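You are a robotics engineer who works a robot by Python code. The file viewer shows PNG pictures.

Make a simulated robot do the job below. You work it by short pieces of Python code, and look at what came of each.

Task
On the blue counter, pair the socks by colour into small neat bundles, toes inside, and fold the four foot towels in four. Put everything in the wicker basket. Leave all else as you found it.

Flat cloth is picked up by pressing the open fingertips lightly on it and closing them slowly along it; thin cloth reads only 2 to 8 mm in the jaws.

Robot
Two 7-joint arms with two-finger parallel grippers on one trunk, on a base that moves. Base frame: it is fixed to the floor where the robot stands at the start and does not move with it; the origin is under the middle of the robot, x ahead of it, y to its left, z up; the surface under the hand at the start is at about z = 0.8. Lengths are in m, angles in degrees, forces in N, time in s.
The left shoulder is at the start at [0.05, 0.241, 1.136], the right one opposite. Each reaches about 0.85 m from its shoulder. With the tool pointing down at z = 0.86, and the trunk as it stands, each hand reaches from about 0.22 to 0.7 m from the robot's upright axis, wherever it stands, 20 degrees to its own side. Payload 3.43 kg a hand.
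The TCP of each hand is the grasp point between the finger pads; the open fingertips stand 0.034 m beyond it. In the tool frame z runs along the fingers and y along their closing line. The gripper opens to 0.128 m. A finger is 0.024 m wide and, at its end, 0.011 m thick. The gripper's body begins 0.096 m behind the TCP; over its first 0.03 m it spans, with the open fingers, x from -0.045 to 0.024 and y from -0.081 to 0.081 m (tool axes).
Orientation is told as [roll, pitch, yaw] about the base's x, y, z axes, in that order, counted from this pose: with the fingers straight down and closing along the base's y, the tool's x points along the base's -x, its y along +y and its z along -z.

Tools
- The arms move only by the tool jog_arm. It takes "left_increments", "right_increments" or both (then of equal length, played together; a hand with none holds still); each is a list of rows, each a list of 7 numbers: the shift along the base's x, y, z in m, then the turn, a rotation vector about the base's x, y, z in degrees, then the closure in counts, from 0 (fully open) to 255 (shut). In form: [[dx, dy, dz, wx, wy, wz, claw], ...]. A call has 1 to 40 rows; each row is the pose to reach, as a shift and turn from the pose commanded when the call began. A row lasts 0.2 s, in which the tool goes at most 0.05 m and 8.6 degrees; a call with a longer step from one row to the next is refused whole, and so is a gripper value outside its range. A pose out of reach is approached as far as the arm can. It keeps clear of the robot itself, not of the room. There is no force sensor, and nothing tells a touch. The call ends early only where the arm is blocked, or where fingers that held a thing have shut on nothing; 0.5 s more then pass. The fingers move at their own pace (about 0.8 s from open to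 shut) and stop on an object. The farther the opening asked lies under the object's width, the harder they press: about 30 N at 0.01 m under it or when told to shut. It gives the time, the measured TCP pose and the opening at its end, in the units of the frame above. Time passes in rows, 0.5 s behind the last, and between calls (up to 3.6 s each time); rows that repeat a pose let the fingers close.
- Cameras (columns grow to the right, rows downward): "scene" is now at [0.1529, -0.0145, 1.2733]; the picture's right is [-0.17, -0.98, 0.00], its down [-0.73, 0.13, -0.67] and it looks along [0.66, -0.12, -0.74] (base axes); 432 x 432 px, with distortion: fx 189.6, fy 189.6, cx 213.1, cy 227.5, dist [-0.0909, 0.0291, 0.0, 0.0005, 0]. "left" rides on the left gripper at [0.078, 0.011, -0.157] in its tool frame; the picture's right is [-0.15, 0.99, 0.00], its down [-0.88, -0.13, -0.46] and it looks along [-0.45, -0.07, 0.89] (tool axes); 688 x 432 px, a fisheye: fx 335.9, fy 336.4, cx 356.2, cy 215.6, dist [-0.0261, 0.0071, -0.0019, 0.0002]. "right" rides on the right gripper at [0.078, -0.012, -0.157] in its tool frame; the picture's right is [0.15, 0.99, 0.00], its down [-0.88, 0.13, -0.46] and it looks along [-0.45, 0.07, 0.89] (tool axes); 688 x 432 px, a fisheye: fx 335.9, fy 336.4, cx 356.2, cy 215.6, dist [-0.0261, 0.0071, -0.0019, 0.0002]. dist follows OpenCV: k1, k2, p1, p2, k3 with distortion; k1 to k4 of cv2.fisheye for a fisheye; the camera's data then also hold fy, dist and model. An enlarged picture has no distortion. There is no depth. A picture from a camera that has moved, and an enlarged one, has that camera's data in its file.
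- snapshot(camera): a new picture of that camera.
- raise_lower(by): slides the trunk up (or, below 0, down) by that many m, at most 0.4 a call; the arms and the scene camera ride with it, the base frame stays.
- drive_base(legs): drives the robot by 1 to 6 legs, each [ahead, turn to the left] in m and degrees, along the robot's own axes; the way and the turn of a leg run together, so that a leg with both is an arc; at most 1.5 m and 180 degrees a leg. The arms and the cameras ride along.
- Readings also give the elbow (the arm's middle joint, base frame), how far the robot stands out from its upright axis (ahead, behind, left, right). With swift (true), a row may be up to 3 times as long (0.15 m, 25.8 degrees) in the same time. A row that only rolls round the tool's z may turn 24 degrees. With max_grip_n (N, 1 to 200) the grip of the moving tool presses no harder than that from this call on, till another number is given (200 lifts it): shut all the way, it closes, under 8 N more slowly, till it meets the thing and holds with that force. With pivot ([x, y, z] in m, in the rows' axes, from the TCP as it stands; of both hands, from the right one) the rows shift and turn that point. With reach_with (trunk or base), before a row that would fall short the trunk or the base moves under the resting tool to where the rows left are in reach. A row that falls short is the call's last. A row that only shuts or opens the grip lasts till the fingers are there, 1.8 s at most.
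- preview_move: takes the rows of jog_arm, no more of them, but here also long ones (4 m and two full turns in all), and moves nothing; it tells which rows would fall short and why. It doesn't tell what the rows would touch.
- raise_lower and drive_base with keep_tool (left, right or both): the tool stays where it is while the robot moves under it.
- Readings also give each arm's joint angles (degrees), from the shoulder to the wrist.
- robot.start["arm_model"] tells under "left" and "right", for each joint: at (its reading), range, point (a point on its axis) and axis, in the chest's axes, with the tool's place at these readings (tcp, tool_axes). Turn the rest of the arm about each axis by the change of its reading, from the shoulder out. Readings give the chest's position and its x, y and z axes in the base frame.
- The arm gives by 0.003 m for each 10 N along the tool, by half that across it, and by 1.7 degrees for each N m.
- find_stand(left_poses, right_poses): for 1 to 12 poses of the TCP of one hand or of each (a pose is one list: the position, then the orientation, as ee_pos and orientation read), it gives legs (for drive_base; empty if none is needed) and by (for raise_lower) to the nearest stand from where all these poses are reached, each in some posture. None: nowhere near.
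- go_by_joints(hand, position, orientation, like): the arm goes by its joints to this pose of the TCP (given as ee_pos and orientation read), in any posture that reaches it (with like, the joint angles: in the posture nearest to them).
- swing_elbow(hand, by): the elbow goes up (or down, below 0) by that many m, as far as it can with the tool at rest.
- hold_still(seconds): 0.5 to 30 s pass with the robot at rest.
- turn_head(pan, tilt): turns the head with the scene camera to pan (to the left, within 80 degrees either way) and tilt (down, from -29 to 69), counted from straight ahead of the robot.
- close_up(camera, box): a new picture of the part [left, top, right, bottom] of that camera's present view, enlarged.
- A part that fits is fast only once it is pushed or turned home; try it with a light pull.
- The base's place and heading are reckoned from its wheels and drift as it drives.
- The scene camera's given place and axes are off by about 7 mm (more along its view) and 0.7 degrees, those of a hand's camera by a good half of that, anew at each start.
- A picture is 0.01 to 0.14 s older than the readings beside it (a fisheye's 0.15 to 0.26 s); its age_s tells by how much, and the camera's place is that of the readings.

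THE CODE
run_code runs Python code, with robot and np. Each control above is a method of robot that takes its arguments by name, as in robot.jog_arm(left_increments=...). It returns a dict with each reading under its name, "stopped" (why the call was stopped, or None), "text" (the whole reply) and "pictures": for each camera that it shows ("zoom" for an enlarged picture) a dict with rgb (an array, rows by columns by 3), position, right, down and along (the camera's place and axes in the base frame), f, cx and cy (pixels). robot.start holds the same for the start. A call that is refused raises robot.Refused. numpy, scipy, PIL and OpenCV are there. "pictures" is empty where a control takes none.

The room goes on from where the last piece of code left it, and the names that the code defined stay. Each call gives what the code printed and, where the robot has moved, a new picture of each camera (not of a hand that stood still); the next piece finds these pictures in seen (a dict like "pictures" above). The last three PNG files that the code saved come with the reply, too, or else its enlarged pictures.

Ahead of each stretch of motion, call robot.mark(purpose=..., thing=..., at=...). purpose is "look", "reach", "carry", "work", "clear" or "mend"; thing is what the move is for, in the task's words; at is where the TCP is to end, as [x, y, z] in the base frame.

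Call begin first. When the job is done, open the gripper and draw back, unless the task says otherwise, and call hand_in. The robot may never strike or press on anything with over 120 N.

Request:
begin()

```text
The code runs in /workdir/runs/start0.
time_s: 0.0
left_ee_pos: [0.5073, 0.0222, 0.9796]
left_orientation: [0.0, 0.0, 0.0]
left_opening: 0.1282
left_joint angles: [94.5, 10.3, -81.7, 73.3, 91.7, -100.0, 63.4]
left_elbow: [0.357, 0.277, 1.163]
right_ee_pos: [0.3702, -0.3478, 1.0322]
right_orientation: [0.0, 0.0, -0.1]
right_opening: 0.1282
right_joint angles: [-14.9, 122.2, 23.7, 114.8, -59.2, 82.4, -146.3]
right_elbow: [0.112, -0.499, 1.298]
trunk travel left (down, up): [-0.307, 0.094]
robot x, y, heading: [0.0002, 0.0027, -0.1]
stands out: [0.55, 0.28, 0.34, 0.57]
chest position: [0.0, -0.0, 1.1359]
chest axes: [[1.0, 0.0, 0.0], [0.0, 1.0, 0.0], [0.0, 0.0, 1.0]]
head pan, tilt: [-10.0, 48.0]
at 0 s; pictures: scene, right, left
```

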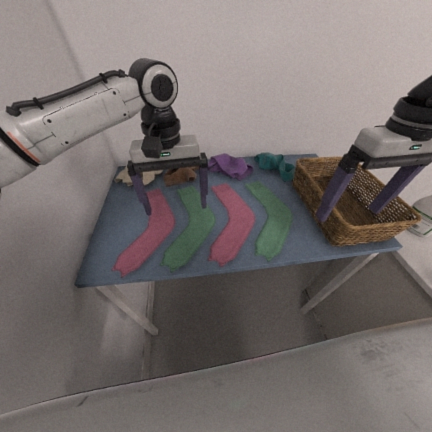

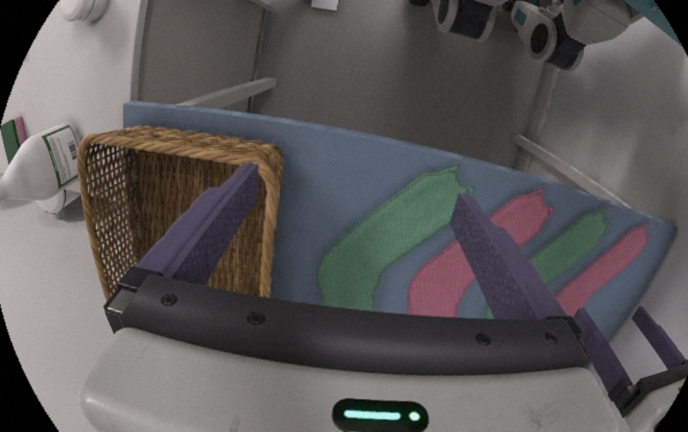

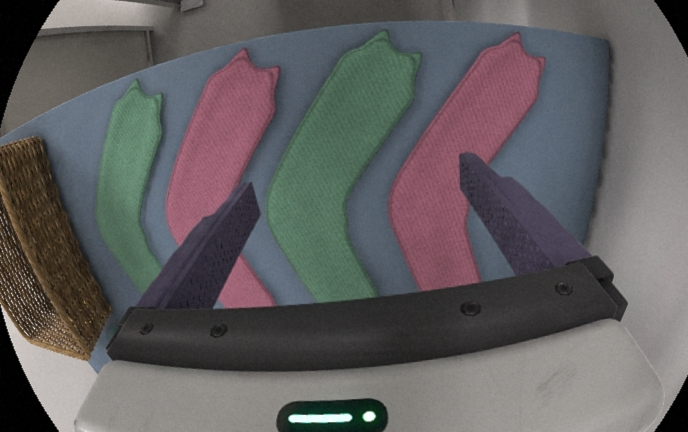

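```python
import numpy as np, cv2, json
from PIL import Image
print(robot.start.keys())
for k,v in robot.start.items():
    if k not in('pictures',): print(k, v)
for k,p in robot.start['pictures'].items():
    print(k,{a:b for a,b in p.items() if a!='rgb'})
r=robot.close_up(camera='scene',box=[60,120,260,320])
Image.fromarray(r['pictures']['zoom']['rgb']).save('a.png')
print({a:b for a,b in r['pictures']['zoom'].items() if a!='rgb'}, r['pictures']['zoom']['rgb'].shape)
r=robot.close_up(camera='scene',box=[230,110,430,310])
Image.fromarray(r['pictures']['zoom']['rgb']).save('b.png')
```

```text
dict_keys(['stopped', 'text', 'time_s', 'left_ee_pos', 'left_orientation', 'left_opening', 'left_joint angles', 'left_elbow', 'right_ee_pos', 'right_orientation', 'right_opening', 'right_joint angles', 'right_elbow', 'trunk travel left (down, up)', 'robot x, y, heading', 'stands out', 'chest position', 'chest axes', 'head pan, tilt', 'pictures', 'arm_model'])
stopped None
text time_s: 0.0
left_ee_pos: [0.5073, 0.0222, 0.9796]
left_orientation: [0.0, 0.0, 0.0]
left_opening: 0.1282
left_joint angles: [94.5, 10.3, -81.7, 73.3, 91.7, -100.0, 63.4]
left_elbow: [0.357, 0.277, 1.163]
right_ee_pos: [0.3702, -0.3478, 1.0322]
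right_orientation: [0.0, 0.0, -0.1]
right_opening: 0.1282
right_joint angles: [-14.9, 122.2, 23.7, 114.8, -59.2, 82.4, -146.3]
right_elbow: [0.112, -0.499, 1.298]
trunk travel left (down, up): [-0.307, 0.094]
robot x, y, heading: [0.0002, 0.0027, -0.1]
stands out: [0.55, 0.28, 0.34, 0.57]
chest position: [0.0, -0.0, 1.1359]
chest axes: [[1.0, 0.0, 0.0], [0.0, 1.0, 0.0], [0.0, 0.0, 1.0]]
head pan, tilt: [-10.0, 48.0]
time_s 0.0
left_ee_pos [0.5073, 0.0222, 0.9796]
left_orientation [0.0, 0.0, 0.0]
left_opening 0.1282
left_joint angles [94.5, 10.3, -81.7, 73.3, 91.7, -100.0, 63.4]
left_elbow [0.357, 0.277, 1.163]
right_ee_pos [0.3702, -0.3478, 1.0322]
right_orientation [0.0, 0.0, -0.1]
right_opening 0.1282
right_joint angles [-14.9, 122.2, 23.7, 114.8, -59.2, 82.4, -146.3]
right_elbow [0.112, -0.499, 1.298]
trunk travel left (down, up) [-0.307, 0.094]
robot x, y, heading [0.0002, 0.0027, -0.1]
stands out [0.55, 0.28, 0.34, 0.57]
chest position [0.0, -0.0, 1.1359]
chest axes [[1.0, 0.0, 0.0], [0.0, 1.0, 0.0], [0.0, 0.0, 1.0]]
head pan, tilt [-10.0, 48.0]
arm_model {'left': {'at': [94.5, 10.32, -81.69, 73.27, 91.68, -100.03, 63.4], 'range': [[-66.0, 170.0], [-23.0, 147.0], [-147.0, 147.0], [2.0, 144.0], [-164.0, 164.0], [-115.0, 115.0], [-172.0, 172.0]], 'point': [[0.05, 0.1768, 0.0], [0.05, 0.2412, 0.0], [0.1412, 0.2578, 0.0072], [0.3574, 0.2772, 0.0271], [0.4175, 0.2017, 0.0443], [0.5074, 0.0221, 0.0797], [0.5074, 0.0221, 0.0247]], 'axis': [[0.0, -1.0, 0.0], [-0.0784, 0.0, 0.9969], [-0.9808, -0.1792, -0.0771], [0.1034, -0.1422, -0.9844], [-0.4408, 0.8807, -0.1735], [-0.8943, -0.4475, 0.0004], [0.0007, -0.0004, 1.0]], 'slides': [False, False, False, False, False, False, False], 'tcp': [0.5073, 0.0222, -0.1563], 'tool_axes': [[-1.0, 0.0002, 0.0007], [0.0002, 1.0, 0.0004], [-0.0007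, 0.0004, -1.0]]}, 'right': {'at': [-14.89, 122.22, 23.67, 114.79, -59.22, 82.41, -146.3], 'range': [[-66.0, 170.0], [-23.0, 147.0], [-147.0, 147.0], [2.0, 144.0], [-164.0, 164.0], [-115.0, 115.0], [-172.0, 172.0]], 'point': [[0.05, -0.1767, 0.0], [0.05, -0.2411, 0.0], [0.0627, -0.3198, 0.0479], [0.1119, -0.4991, 0.1616], [0.2018, -0.46, 0.1591], [0.3702, -0.348, 0.1322], [0.3702, -0.3479, 0.0772]], 'axis': [[0.0, -1.0, 0.0], [-0.9664, 0.0, 0.2569], [0.137, -0.846, 0.5153], [-0.189, 0.4884, 0.8519], [0.8253, 0.5491, -0.1317], [-0.5538, 0.8326, 0.0005], [0.0001, 0.0007, -1.0]], 'slides': [False, False, False, False, False, False, False], 'tcp': [0.3702, -0.3478, -0.1038], 'tool_axes': [[-1.0, 0.0012, -0.0001], [0.0012, 1.0, 0.0007], [0.0001, 0.0007, -1.0]]}}
scene {'position': array([ 0.1529, -0.0145,  1.2733]), 'right': array([-0.1728, -0.985 ,  0.    ]), 'down': array([-0.7325,  0.1285, -0.6685]), 'along': array([ 0.6584, -0.1155, -0.7437]), 'f': 189.6, 'cx': 213.1, 'cy': 227.5, 'fy': 189.6, 'dist': array([-0.0909,  0.0291,  0.    ,  0.0005,  0.    ]), 'model': 'radial', 'age_s': 0.111}
right {'position': array([ 0.2913, -0.3592,  1.1893]), 'right': array([-0.1467,  0.9892,  0.0011]), 'down': array([0.8809, 0.1301, 0.4552]), 'along': array([ 0.4502,  0.0678, -0.8903]), 'f': 335.9, 'cx': 356.2, 'cy': 215.6, 'fy': 336.4, 'dist': array([-0.0261,  0.0071, -0.0019,  0.0002]), 'model': 'fisheye', 'age_s': 0.228}
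left {'position': array([0.4304, 0.0344, 1.1371]), 'right': array([1.450e-01, 9.894e-01, 5.000e-04]), 'down': array([ 0.8814, -0.1294,  0.4543]), 'along': array([ 0.4496, -0.0655, -0.8908]), 'f': 335.9, 'cx': 356.2, 'cy': 215.6, 'fy': 336.4, 'dist': array([-0.0261,  0.0071, -0.0019,  0.0002]), 'model': 'fisheye', 'age_s': 0.193}
{'position': array([ 0.1529, -0.0145,  1.2733]), 'right': array([-0.1728, -0.985 ,  0.    ]), 'down': array([-0.7325,  0.1285, -0.6685]), 'along': array([ 0.6584, -0.1155, -0.7437]), 'f': 383.0, 'cx': 332.7, 'cy': 232.4, 'age_s': 0.111} (432, 432, 3)
at 0 s; pictures: a.png, b.png
```

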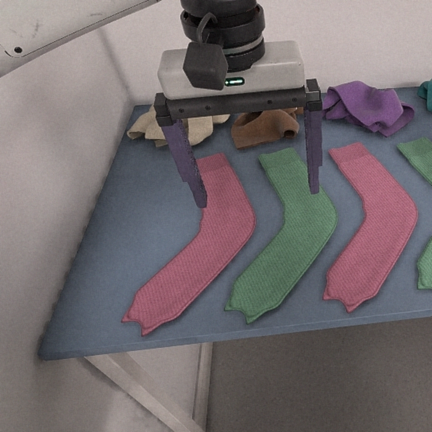

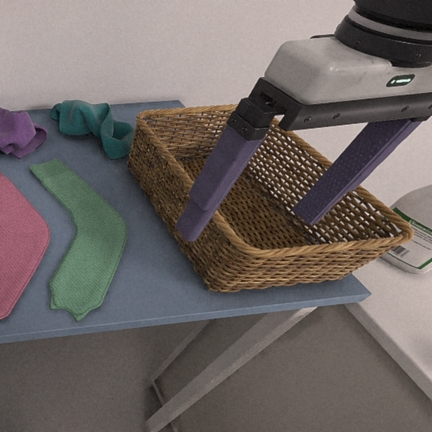

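```python
from scipy.spatial.transform import Rotation as Rot
def proj(p, P):
    P=np.asarray(P,float); d=P-p['position']
    x=d@p['right']; y=d@p['down']; z=d@p['along']
    fy=p.get('fy',p['f'])
    m=p.get('model')
    if m=='fisheye':
        r=np.hypot(x,y); th=np.arctan2(r,z); k=p['dist']
        td=th*(1+k[0]*th**2+k[1]*th**4+k[2]*th**6+k[3]*th**8)
        s=td/np.maximum(r,1e-9)
        u=p['f']*x*s+p['cx']; v=fy*y*s+p['cy']
        u=np.where(th>1.45,-1e4,u)
    else:
        zz=np.where(z>1e-3,z,1e-3)
        a=x/zz;b=y/zz
        if m=='radial':
            k1,k2,p1,p2,k3=p['dist']; r2=a*a+b*b
            c=1+k1*r2+k2*r2**2+k3*r2**3
            a,b=a*c+2*p1*a*b+p2*(r2+2*a*a), b*c+p1*(r2+2*b*b)+2*p2*a*b
        u=p['f']*a+p['cx']; v=fy*b+p['cy']
        u=np.where(z>1e-3,u,-1e4)
    return np.stack([u,v],-1)
def ray(p,u,v):
    fy=p.get('fy',p['f']); m=p.get('model')
    K=np.array([[p['f'],0,p['cx']],[0,fy,p['cy']],[0,0,1.]])
    if m=='fisheye':
        a=(u-p['cx'])/p['f']; b=(v-p['cy'])/fy; td=np.hypot(a,b); th=td;k=p['dist']
        for _ in range(20): th=td/(1+k[0]*th**2+k[1]*th**4+k[2]*th**6+k[3]*th**8)
        s=np.sin(th)/max(td,1e-9); d=np.array([a*s,b*s,np.cos(th)])
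    elif m=='radial':
        q=cv2.undistortPointsIter(np.array([[[u,v]]],float),K,np.array(p['dist']),None,None,(3,100,1e-10))[0,0]; d=np.array([q[0],q[1],1])
    else: d=np.array([(u-p['cx'])/p['f'],(v-p['cy'])/fy,1])
    w=d[0]*p['right']+d[1]*p['down']+d[2]*p['along']
    return w/np.linalg.norm(w)
def hit(p,u,v,z):
    w=ray(p,u,v); t=(z-p['position'][2])/w[2]; return p['position']+t*w
def tri(*obs):
    A=np.zeros((3,3));b=np.zeros(3)
    for p,u,v in obs:
        w=ray(p,u,v);M=np.eye(3)-np.outer(w,w);A+=M;b+=M@p['position']
    X=np.linalg.solve(A,b)
    return X,[float(np.linalg.norm(np.cross(X-p['position'],ray(p,u,v)))) for p,u,v in obs]
def ortho(p,z=0.8,xr=(0.25,0.95),yr=(-0.7,0.4),s=1000,grid=0.05,name=None):
    H=int(round((xr[1]-xr[0])*s));W=int(round((yr[1]-yr[0])*s))
    xs=xr[1]-np.arange(H)/s; ys=yr[1]-np.arange(W)/s
    X,Y=np.meshgrid(xs,ys,indexing='ij')
    uv=proj(p,np.stack([X,Y,np.full_like(X,z)],-1)).astype(np.float32)
    im=cv2.remap(np.ascontiguousarray(p['rgb']),uv[...,0],uv[...,1],cv2.INTER_CUBIC)
    if grid:
        ov=im.copy()
        for x in np.arange(np.ceil(xr[0]/grid)*grid,xr[1],grid):
            r=int(round((xr[1]-x)*s)); cv2.line(ov,(0,r),(W,r),(255,255,0),1)
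        for y in np.arange(np.ceil(yr[0]/grid)*grid,yr[1],grid):
            c=int(round((yr[1]-y)*s)); cv2.line(ov,(c,0),(c,H),(255,255,0),1)
        im=cv2.addWeighted(ov,0.25,im,0.75,0)
        for x in np.arange(np.ceil(xr[0]/grid)*grid,xr[1],grid):
            r=int(round((xr[1]-x)*s)); cv2.putText(im,'%.2f'%x,(0,r-2),0,0.4,(255,255,0),1)
        for y in np.arange(np.ceil(yr[0]/grid)*grid,yr[1],grid):
            c=int(round((yr[1]-y)*s)); cv2.putText(im,'%.2f'%y,(c-18,H-4),0,0.4,(255,255,0),1)
    if name: Image.fromarray(im).save(name)
    return im
S=robot.start['pictures']
ortho(S['scene'],name='a.png');ortho(S['left'],name='b.png');ortho(S['right'],name='c.png')
```

```text
at 0 s; pictures: a.png, b.png, c.png
```

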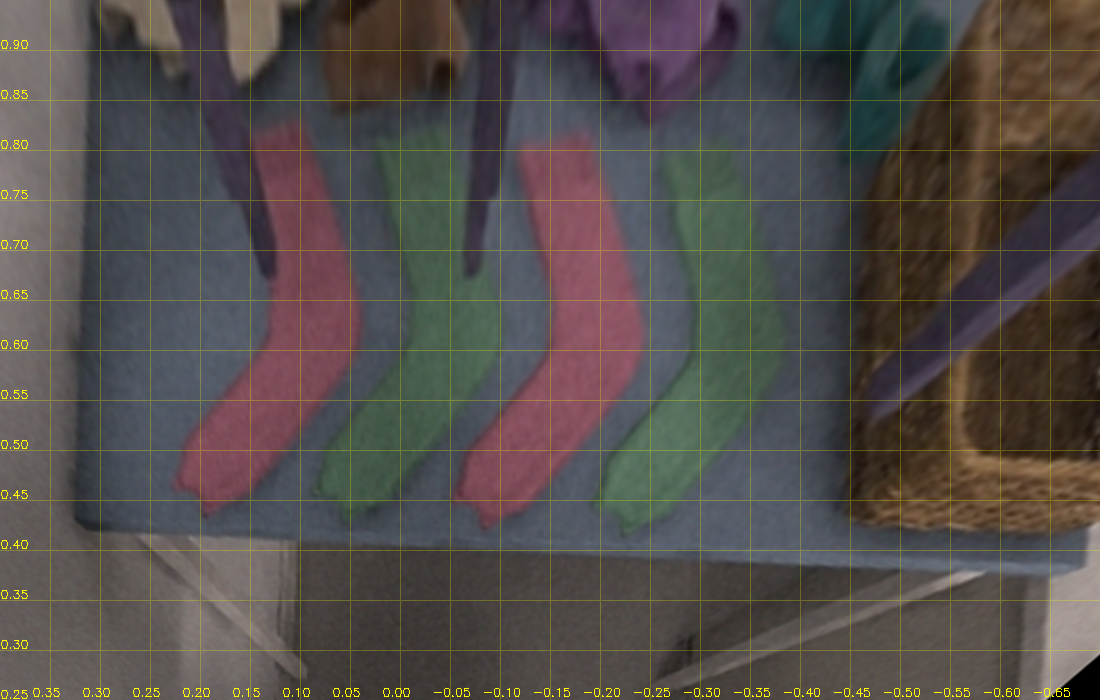

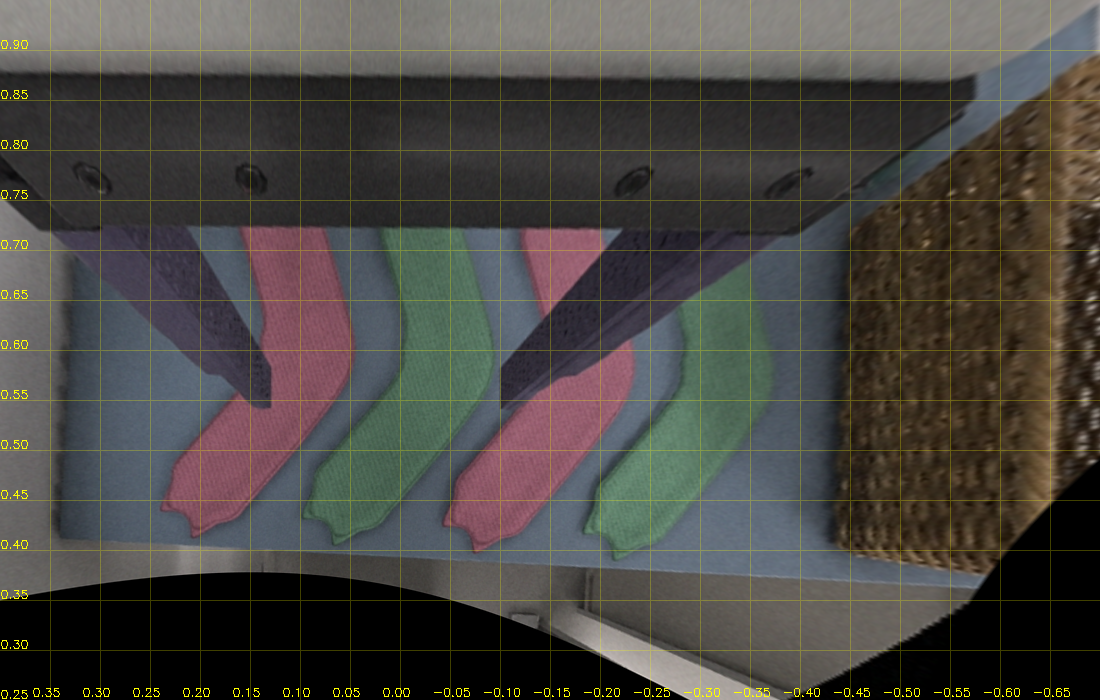

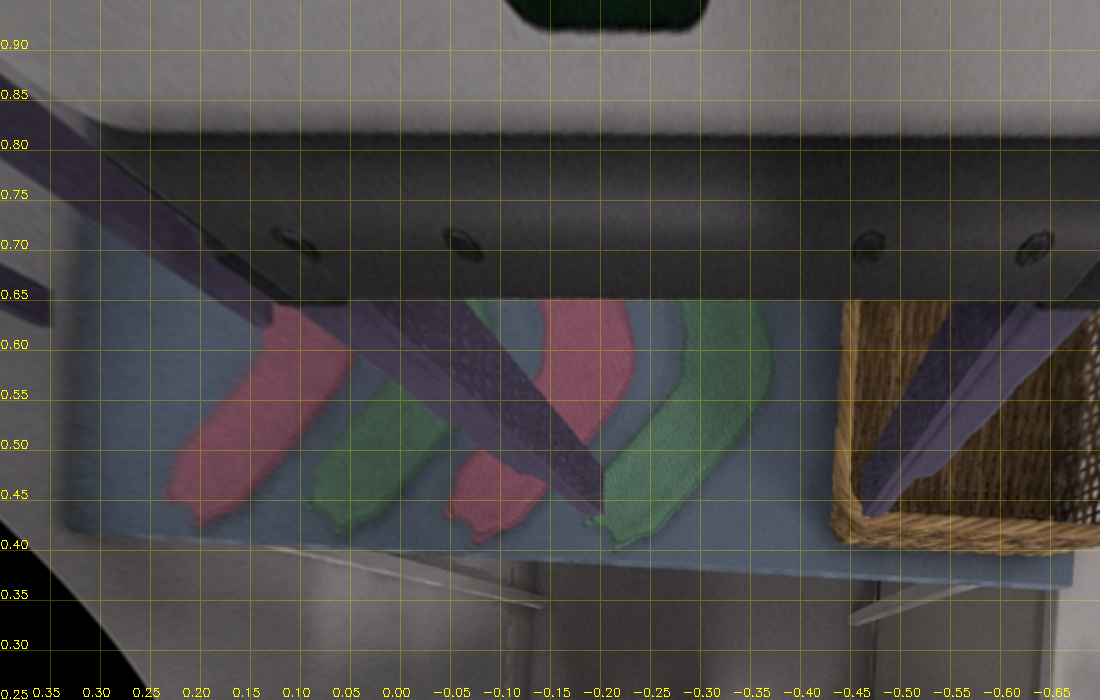

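```python
def zoom(cam,box,name=None,scale=2):
    r=robot.close_up(camera=cam,box=box); p=r['pictures']['zoom']
    if name:
        im=Image.fromarray(p['rgb']); im.resize((im.width*scale,im.height*scale),Image.LANCZOS).save(name)
    return p
z1=zoom('scene',[105,125,215,235],'a.png')
z2=zoom('scene',[200,120,310,230],'b.png')
for a,b in [((386,31),None)]: pass
print(tri((S['left'],137,80),(S['right'],457,167)))
print(tri((S['left'],161,95),(S['right'],473,190)))
print(tri((S['left'],245,48),(S['right'],543,188)))
print(tri((S['left'],280,66),(S['right'],553,209)))
print(tri((S['left'],386,30),(S['right'],603,209)))
print(tri((S['left'],518,33),(S['right'],645,223)))
ortho(S['scene'],xr=(0.3,1.2),yr=(-0.85,0.45),name='c.png')
```

```text
(array([ 0.39658101, -0.21354875,  0.8022602 ]), [0.004580157771380756, 0.004580157771380753])
(array([ 0.42349023, -0.18386709,  0.8029258 ]), [0.004029448761161629, 0.004029448761161587])
(array([ 0.40209997, -0.07488582,  0.80074099]), [0.004596126067224683, 0.004596126067224769])
(array([ 0.42982414, -0.04282763,  0.80042561]), [0.005176221718358706, 0.005176221718358495])
(array([0.41206037, 0.0646357 , 0.80096399]), [0.006521286631788175, 0.0065212866317883745])
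(array([0.41998115, 0.20416413, 0.79993091]), [0.006877311791814277, 0.00687731179181422])
at 0 s; pictures: a.png, b.png, c.png
```

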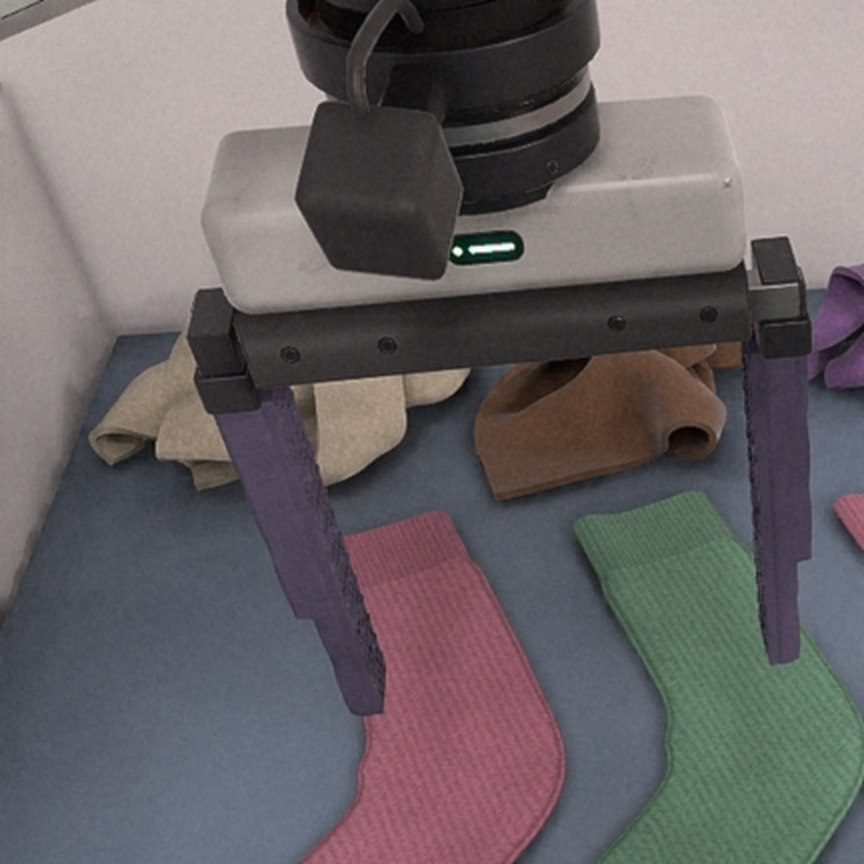

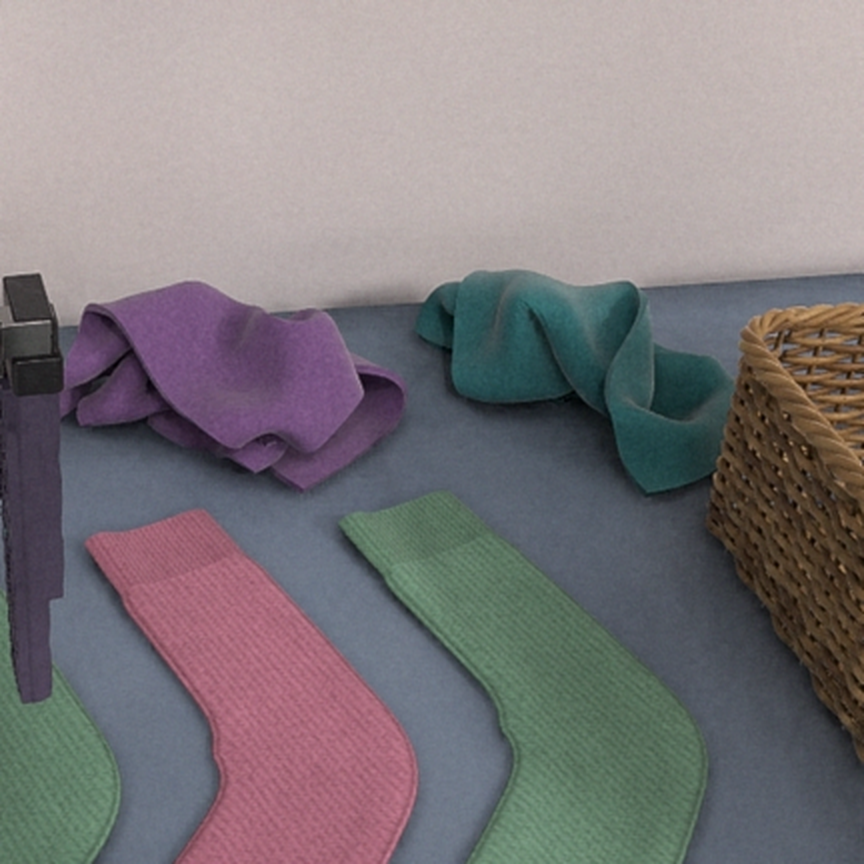

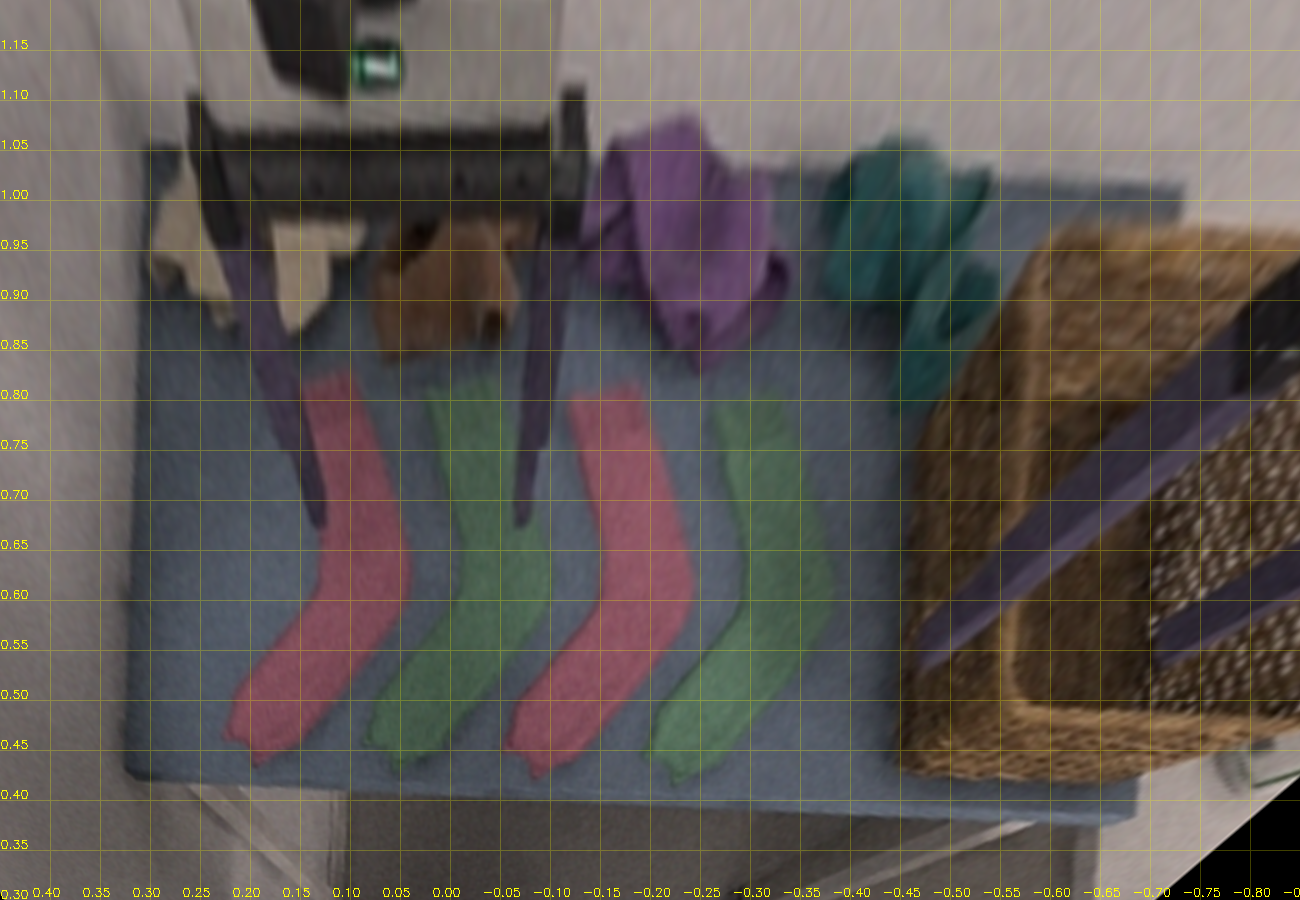

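```python
def save(p,name,scale=2):
    im=Image.fromarray(p['rgb']); im.resize((im.width*scale,im.height*scale),Image.LANCZOS).save(name)
save(S['right'],'a.png'); save(S['scene'],'b.png',3)
ortho(S['right'],z=0.0,xr=(-0.3,1.1),yr=(-1.0,0.7),s=700,grid=0.1,name='c.png')
```

```text
at 0 s; pictures: a.png, b.png, c.png
```

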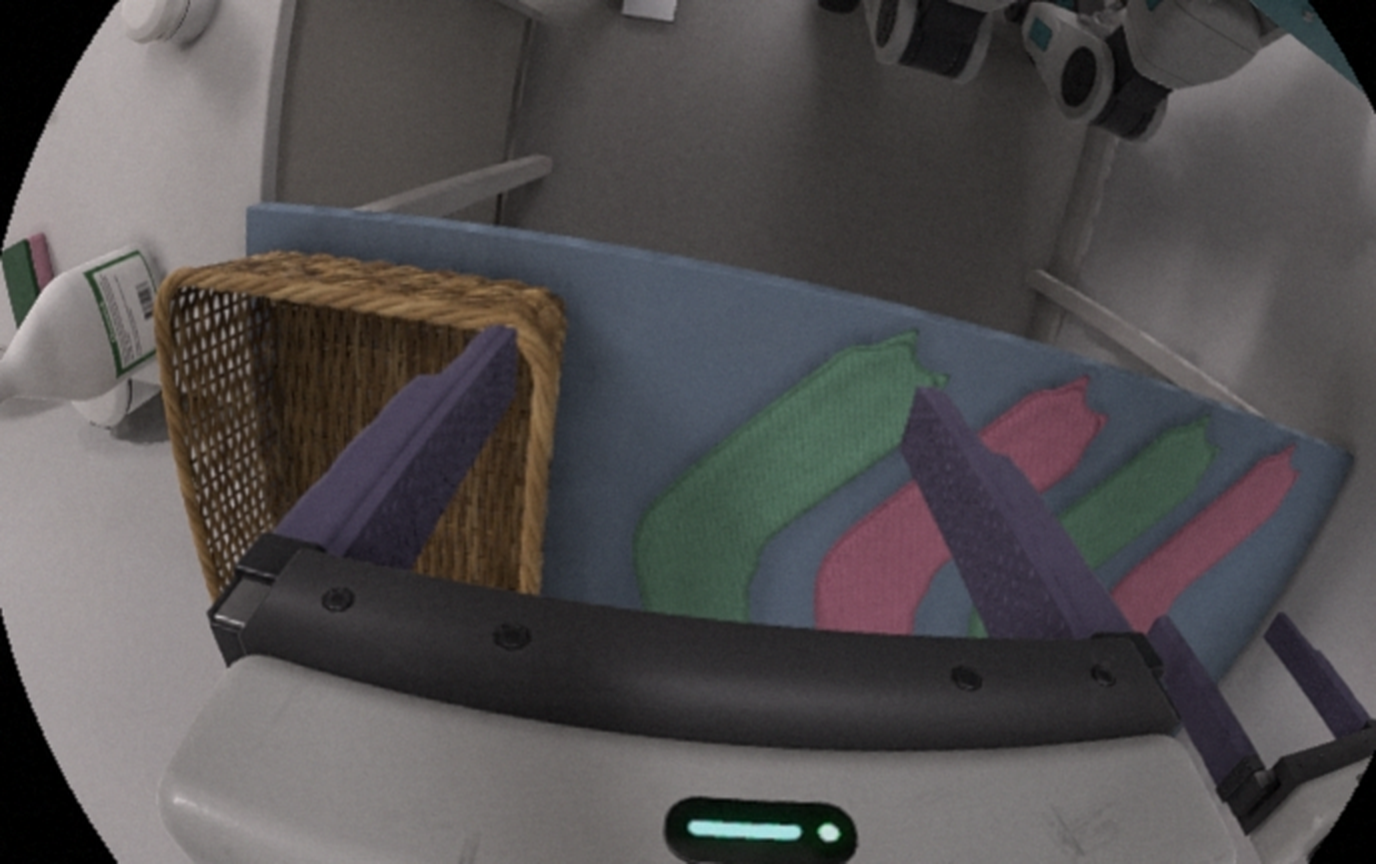

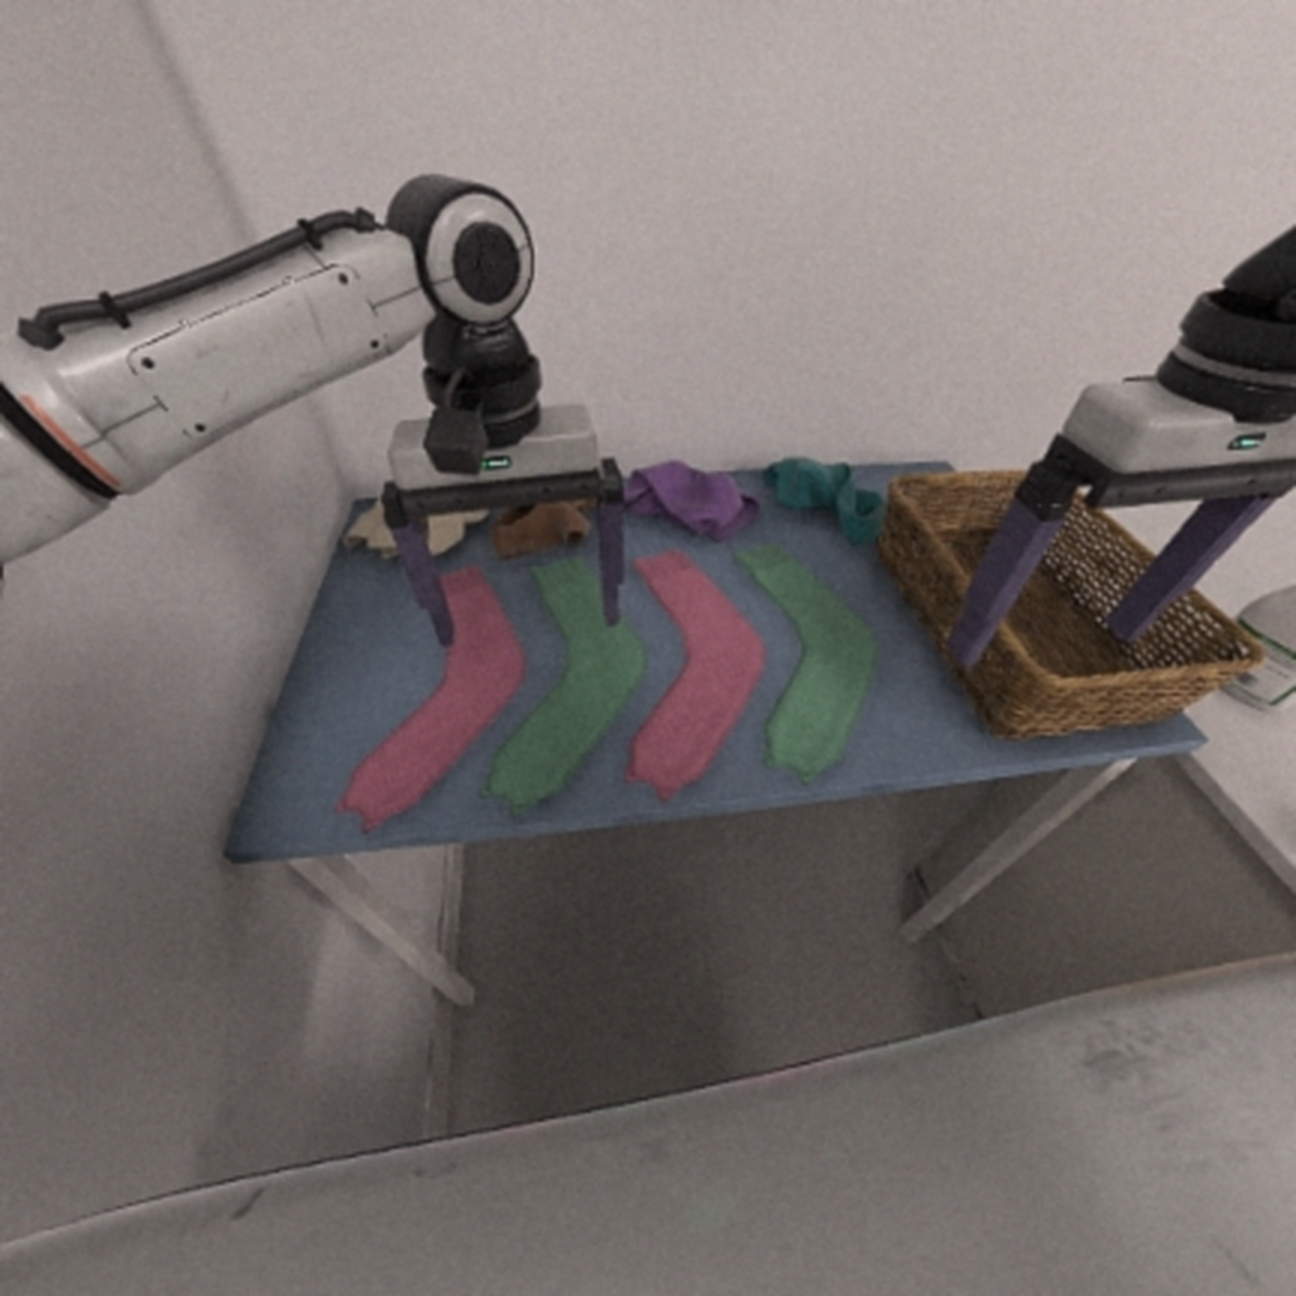

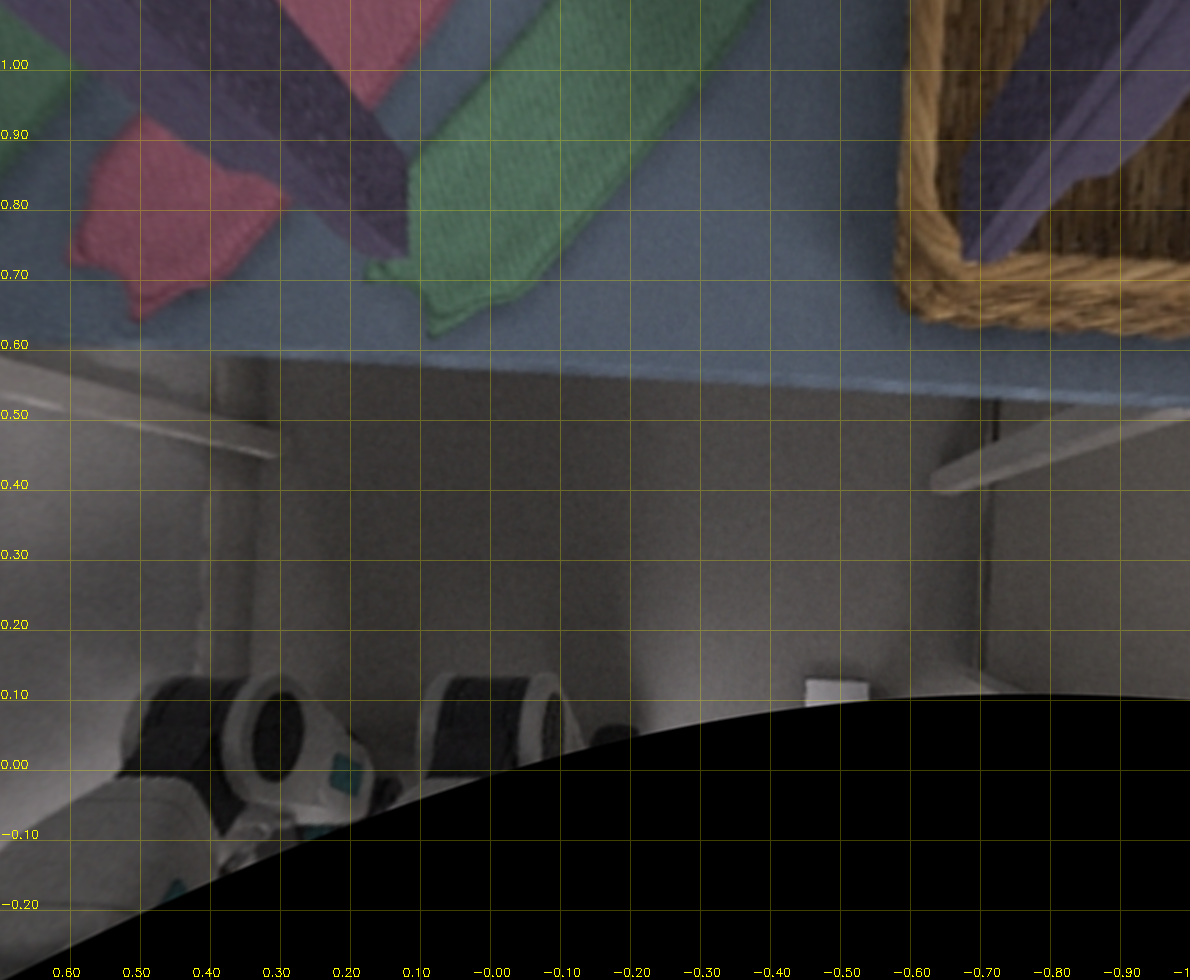

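```python
robot.mark(purpose='look',thing='room beside the blue counter',at=[0.5073,0.0222,0.9796])
r1=robot.turn_head(pan=-70,tilt=55); PR=r1['pictures']['scene']; save(PR,'a.png')
r2=robot.turn_head(pan=65,tilt=45); PL=r2['pictures']['scene']; save(PL,'b.png')
print(r2['text'])
```

```text
Traceback (most recent call last):
  File "code5", line 3, in <module>
    r1=robot.turn_head(pan=-70,tilt=55); PR=r1['pictures']['scene']; save(PR,'a.png')
                                            ~~~~~~~~~~~~~~^^^^^^^^^
KeyError: 'scene'
at 2 s; pictures: scene
```

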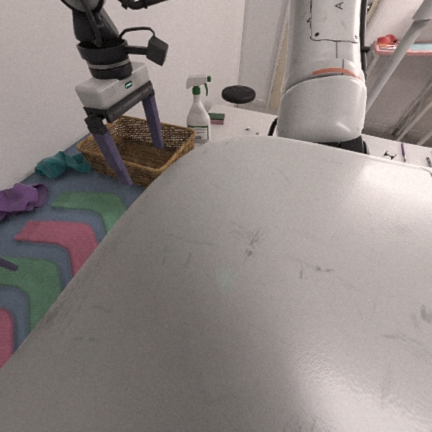

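```python
PR=seen['scene']; save(PR,'a.png',3)
print({a:b for a,b in PR.items() if a!='rgb'})
robot.turn_head(pan=55,tilt=25); PL=robot.snapshot(camera='scene')['pictures']['scene']; save(PL,'b.png',3)
print({a:b for a,b in PL.items() if a!='rgb'})
```

```text
{'position': array([ 0.0961, -0.0721,  1.2634]), 'right': array([-0.9399, -0.3415,  0.    ]), 'down': array([-0.28  ,  0.7706, -0.5725]), 'along': array([ 0.1955, -0.5381, -0.8199]), 'f': 189.6, 'cx': 213.1, 'cy': 227.5, 'fy': 189.6, 'dist': array([-0.0909,  0.0291,  0.    ,  0.0005,  0.    ]), 'model': 'radial', 'age_s': 0.111}
{'position': array([0.1271, 0.0815, 1.3108]), 'right': array([ 0.8184, -0.5746,  0.    ]), 'down': array([-0.243 , -0.3461, -0.9062]), 'along': array([ 0.5207,  0.7416, -0.4229]), 'f': 189.6, 'cx': 213.1, 'cy': 227.5, 'fy': 189.6, 'dist': array([-0.0909,  0.0291,  0.    ,  0.0005,  0.    ]), 'model': 'radial', 'age_s': 0.128}
at 4 s; pictures: scene, a.png, b.png
```

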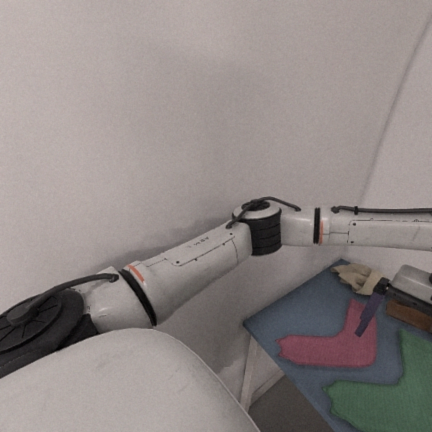

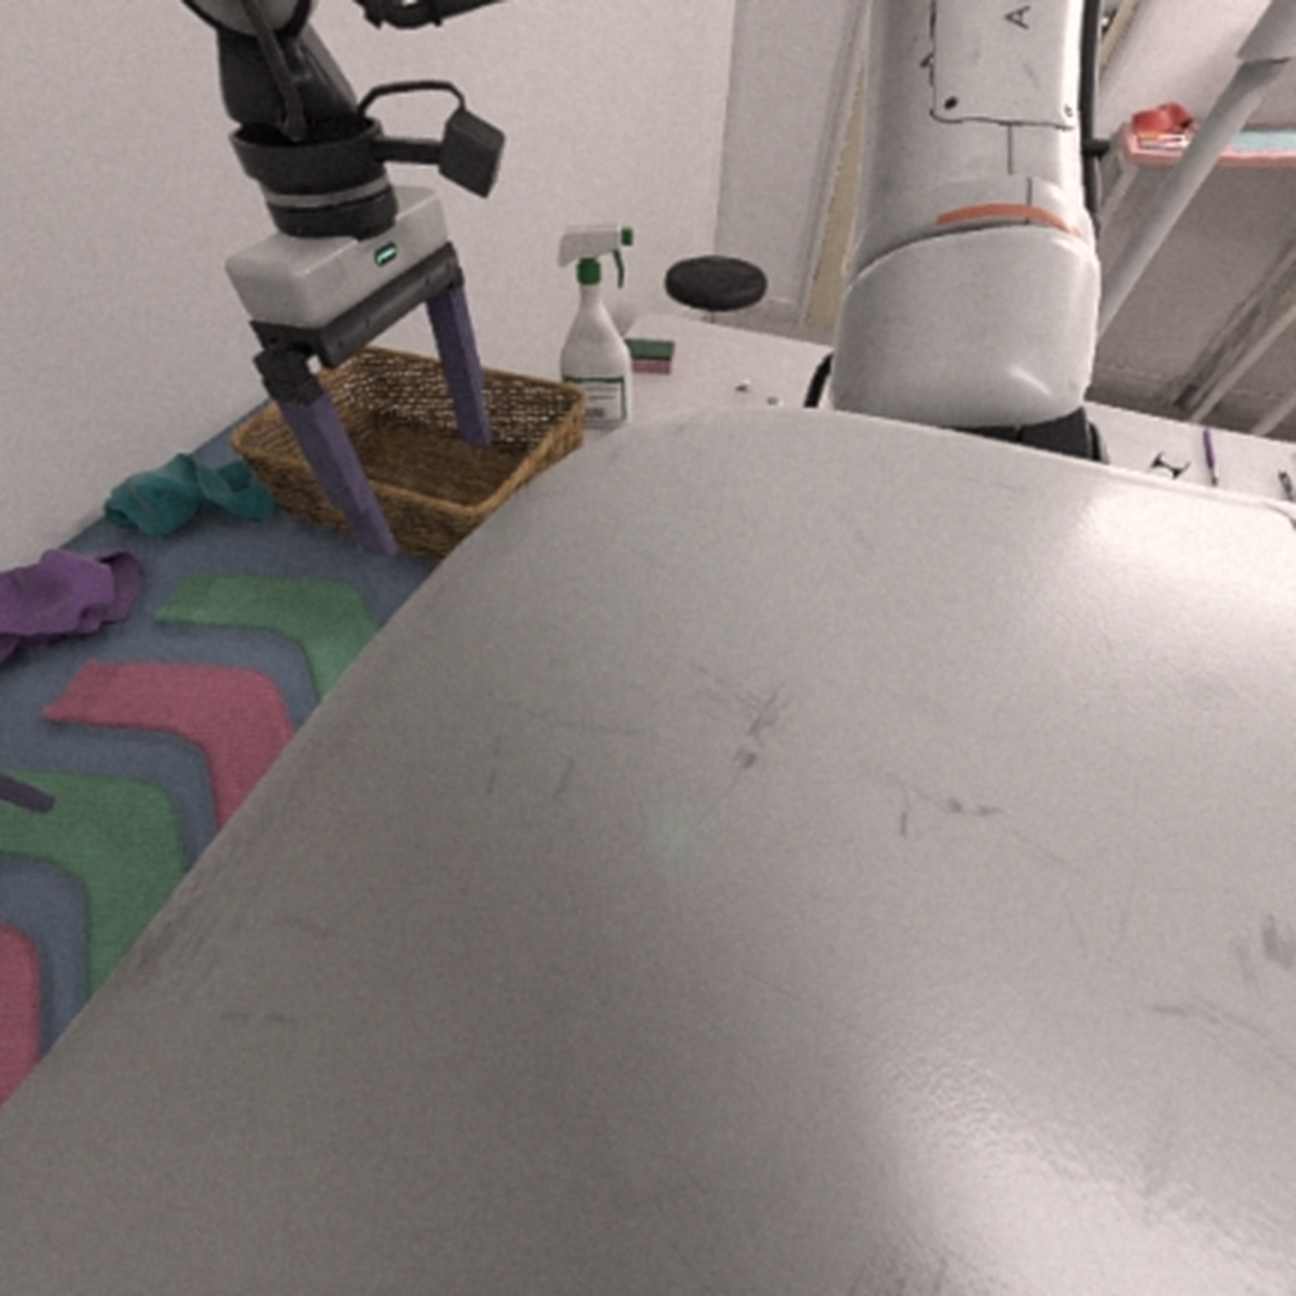

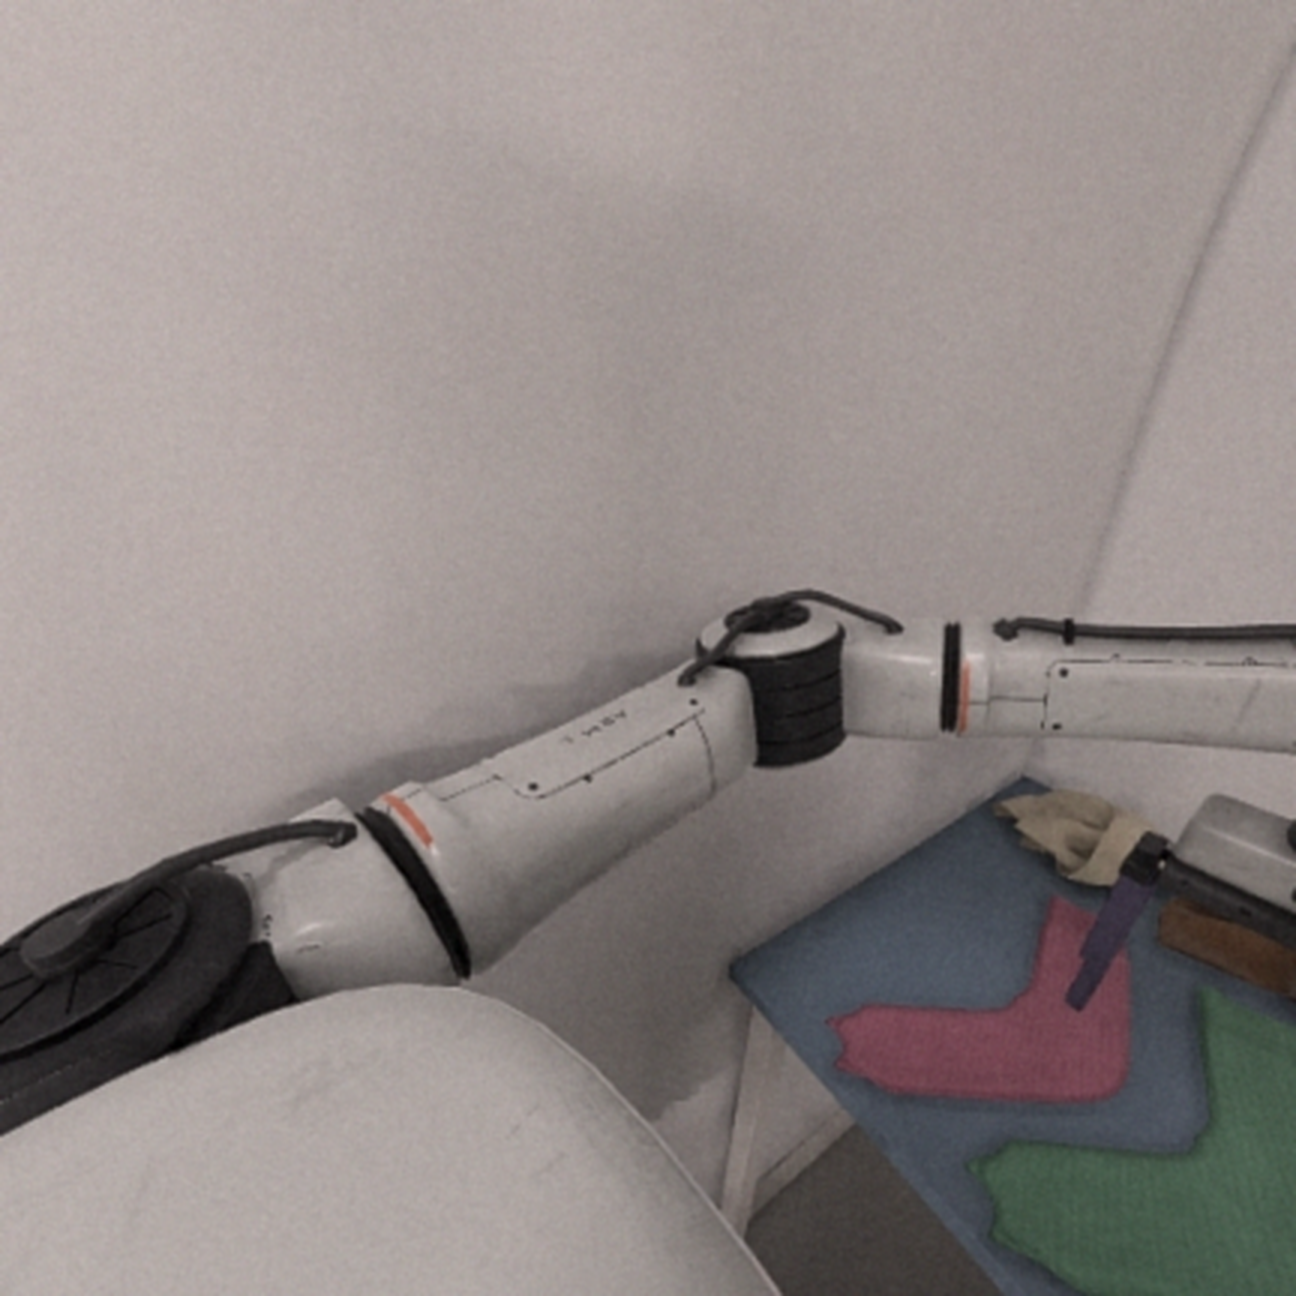

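```python
z1=zoom('right',[240,0,400,100],'a.png')
z2=zoom('right',[390,0,640,140],'b.png')
print(tri((S['right'],45,165),(PR,595/3,385/3)))
r=robot.preview_move(left_increments=[[-0.1,0.05,-0.1,0,0,0,0]])
print(r)
print(robot.find_stand(left_poses=[[0.8,0.1,0.835,0,0,0],[0.45,0.18,0.835,0,0,0]],right_poses=[[0.8,-0.3,0.835,0,0,0],[0.45,-0.22,0.835,0,0,0]]))
```

```text
(array([ 0.45570095, -0.85462386,  0.82630452]), [0.003377331399461347, 0.003377331399461389])
{'stopped': None, 'text': 'every row is in reach', 'every row is in reach': '', 'pictures': {}}
{'stopped': None, 'text': 'legs: None\nby: None', 'legs': None, 'by': None, 'pictures': {}}
at 4 s; pictures: scene, a.png, b.png
```

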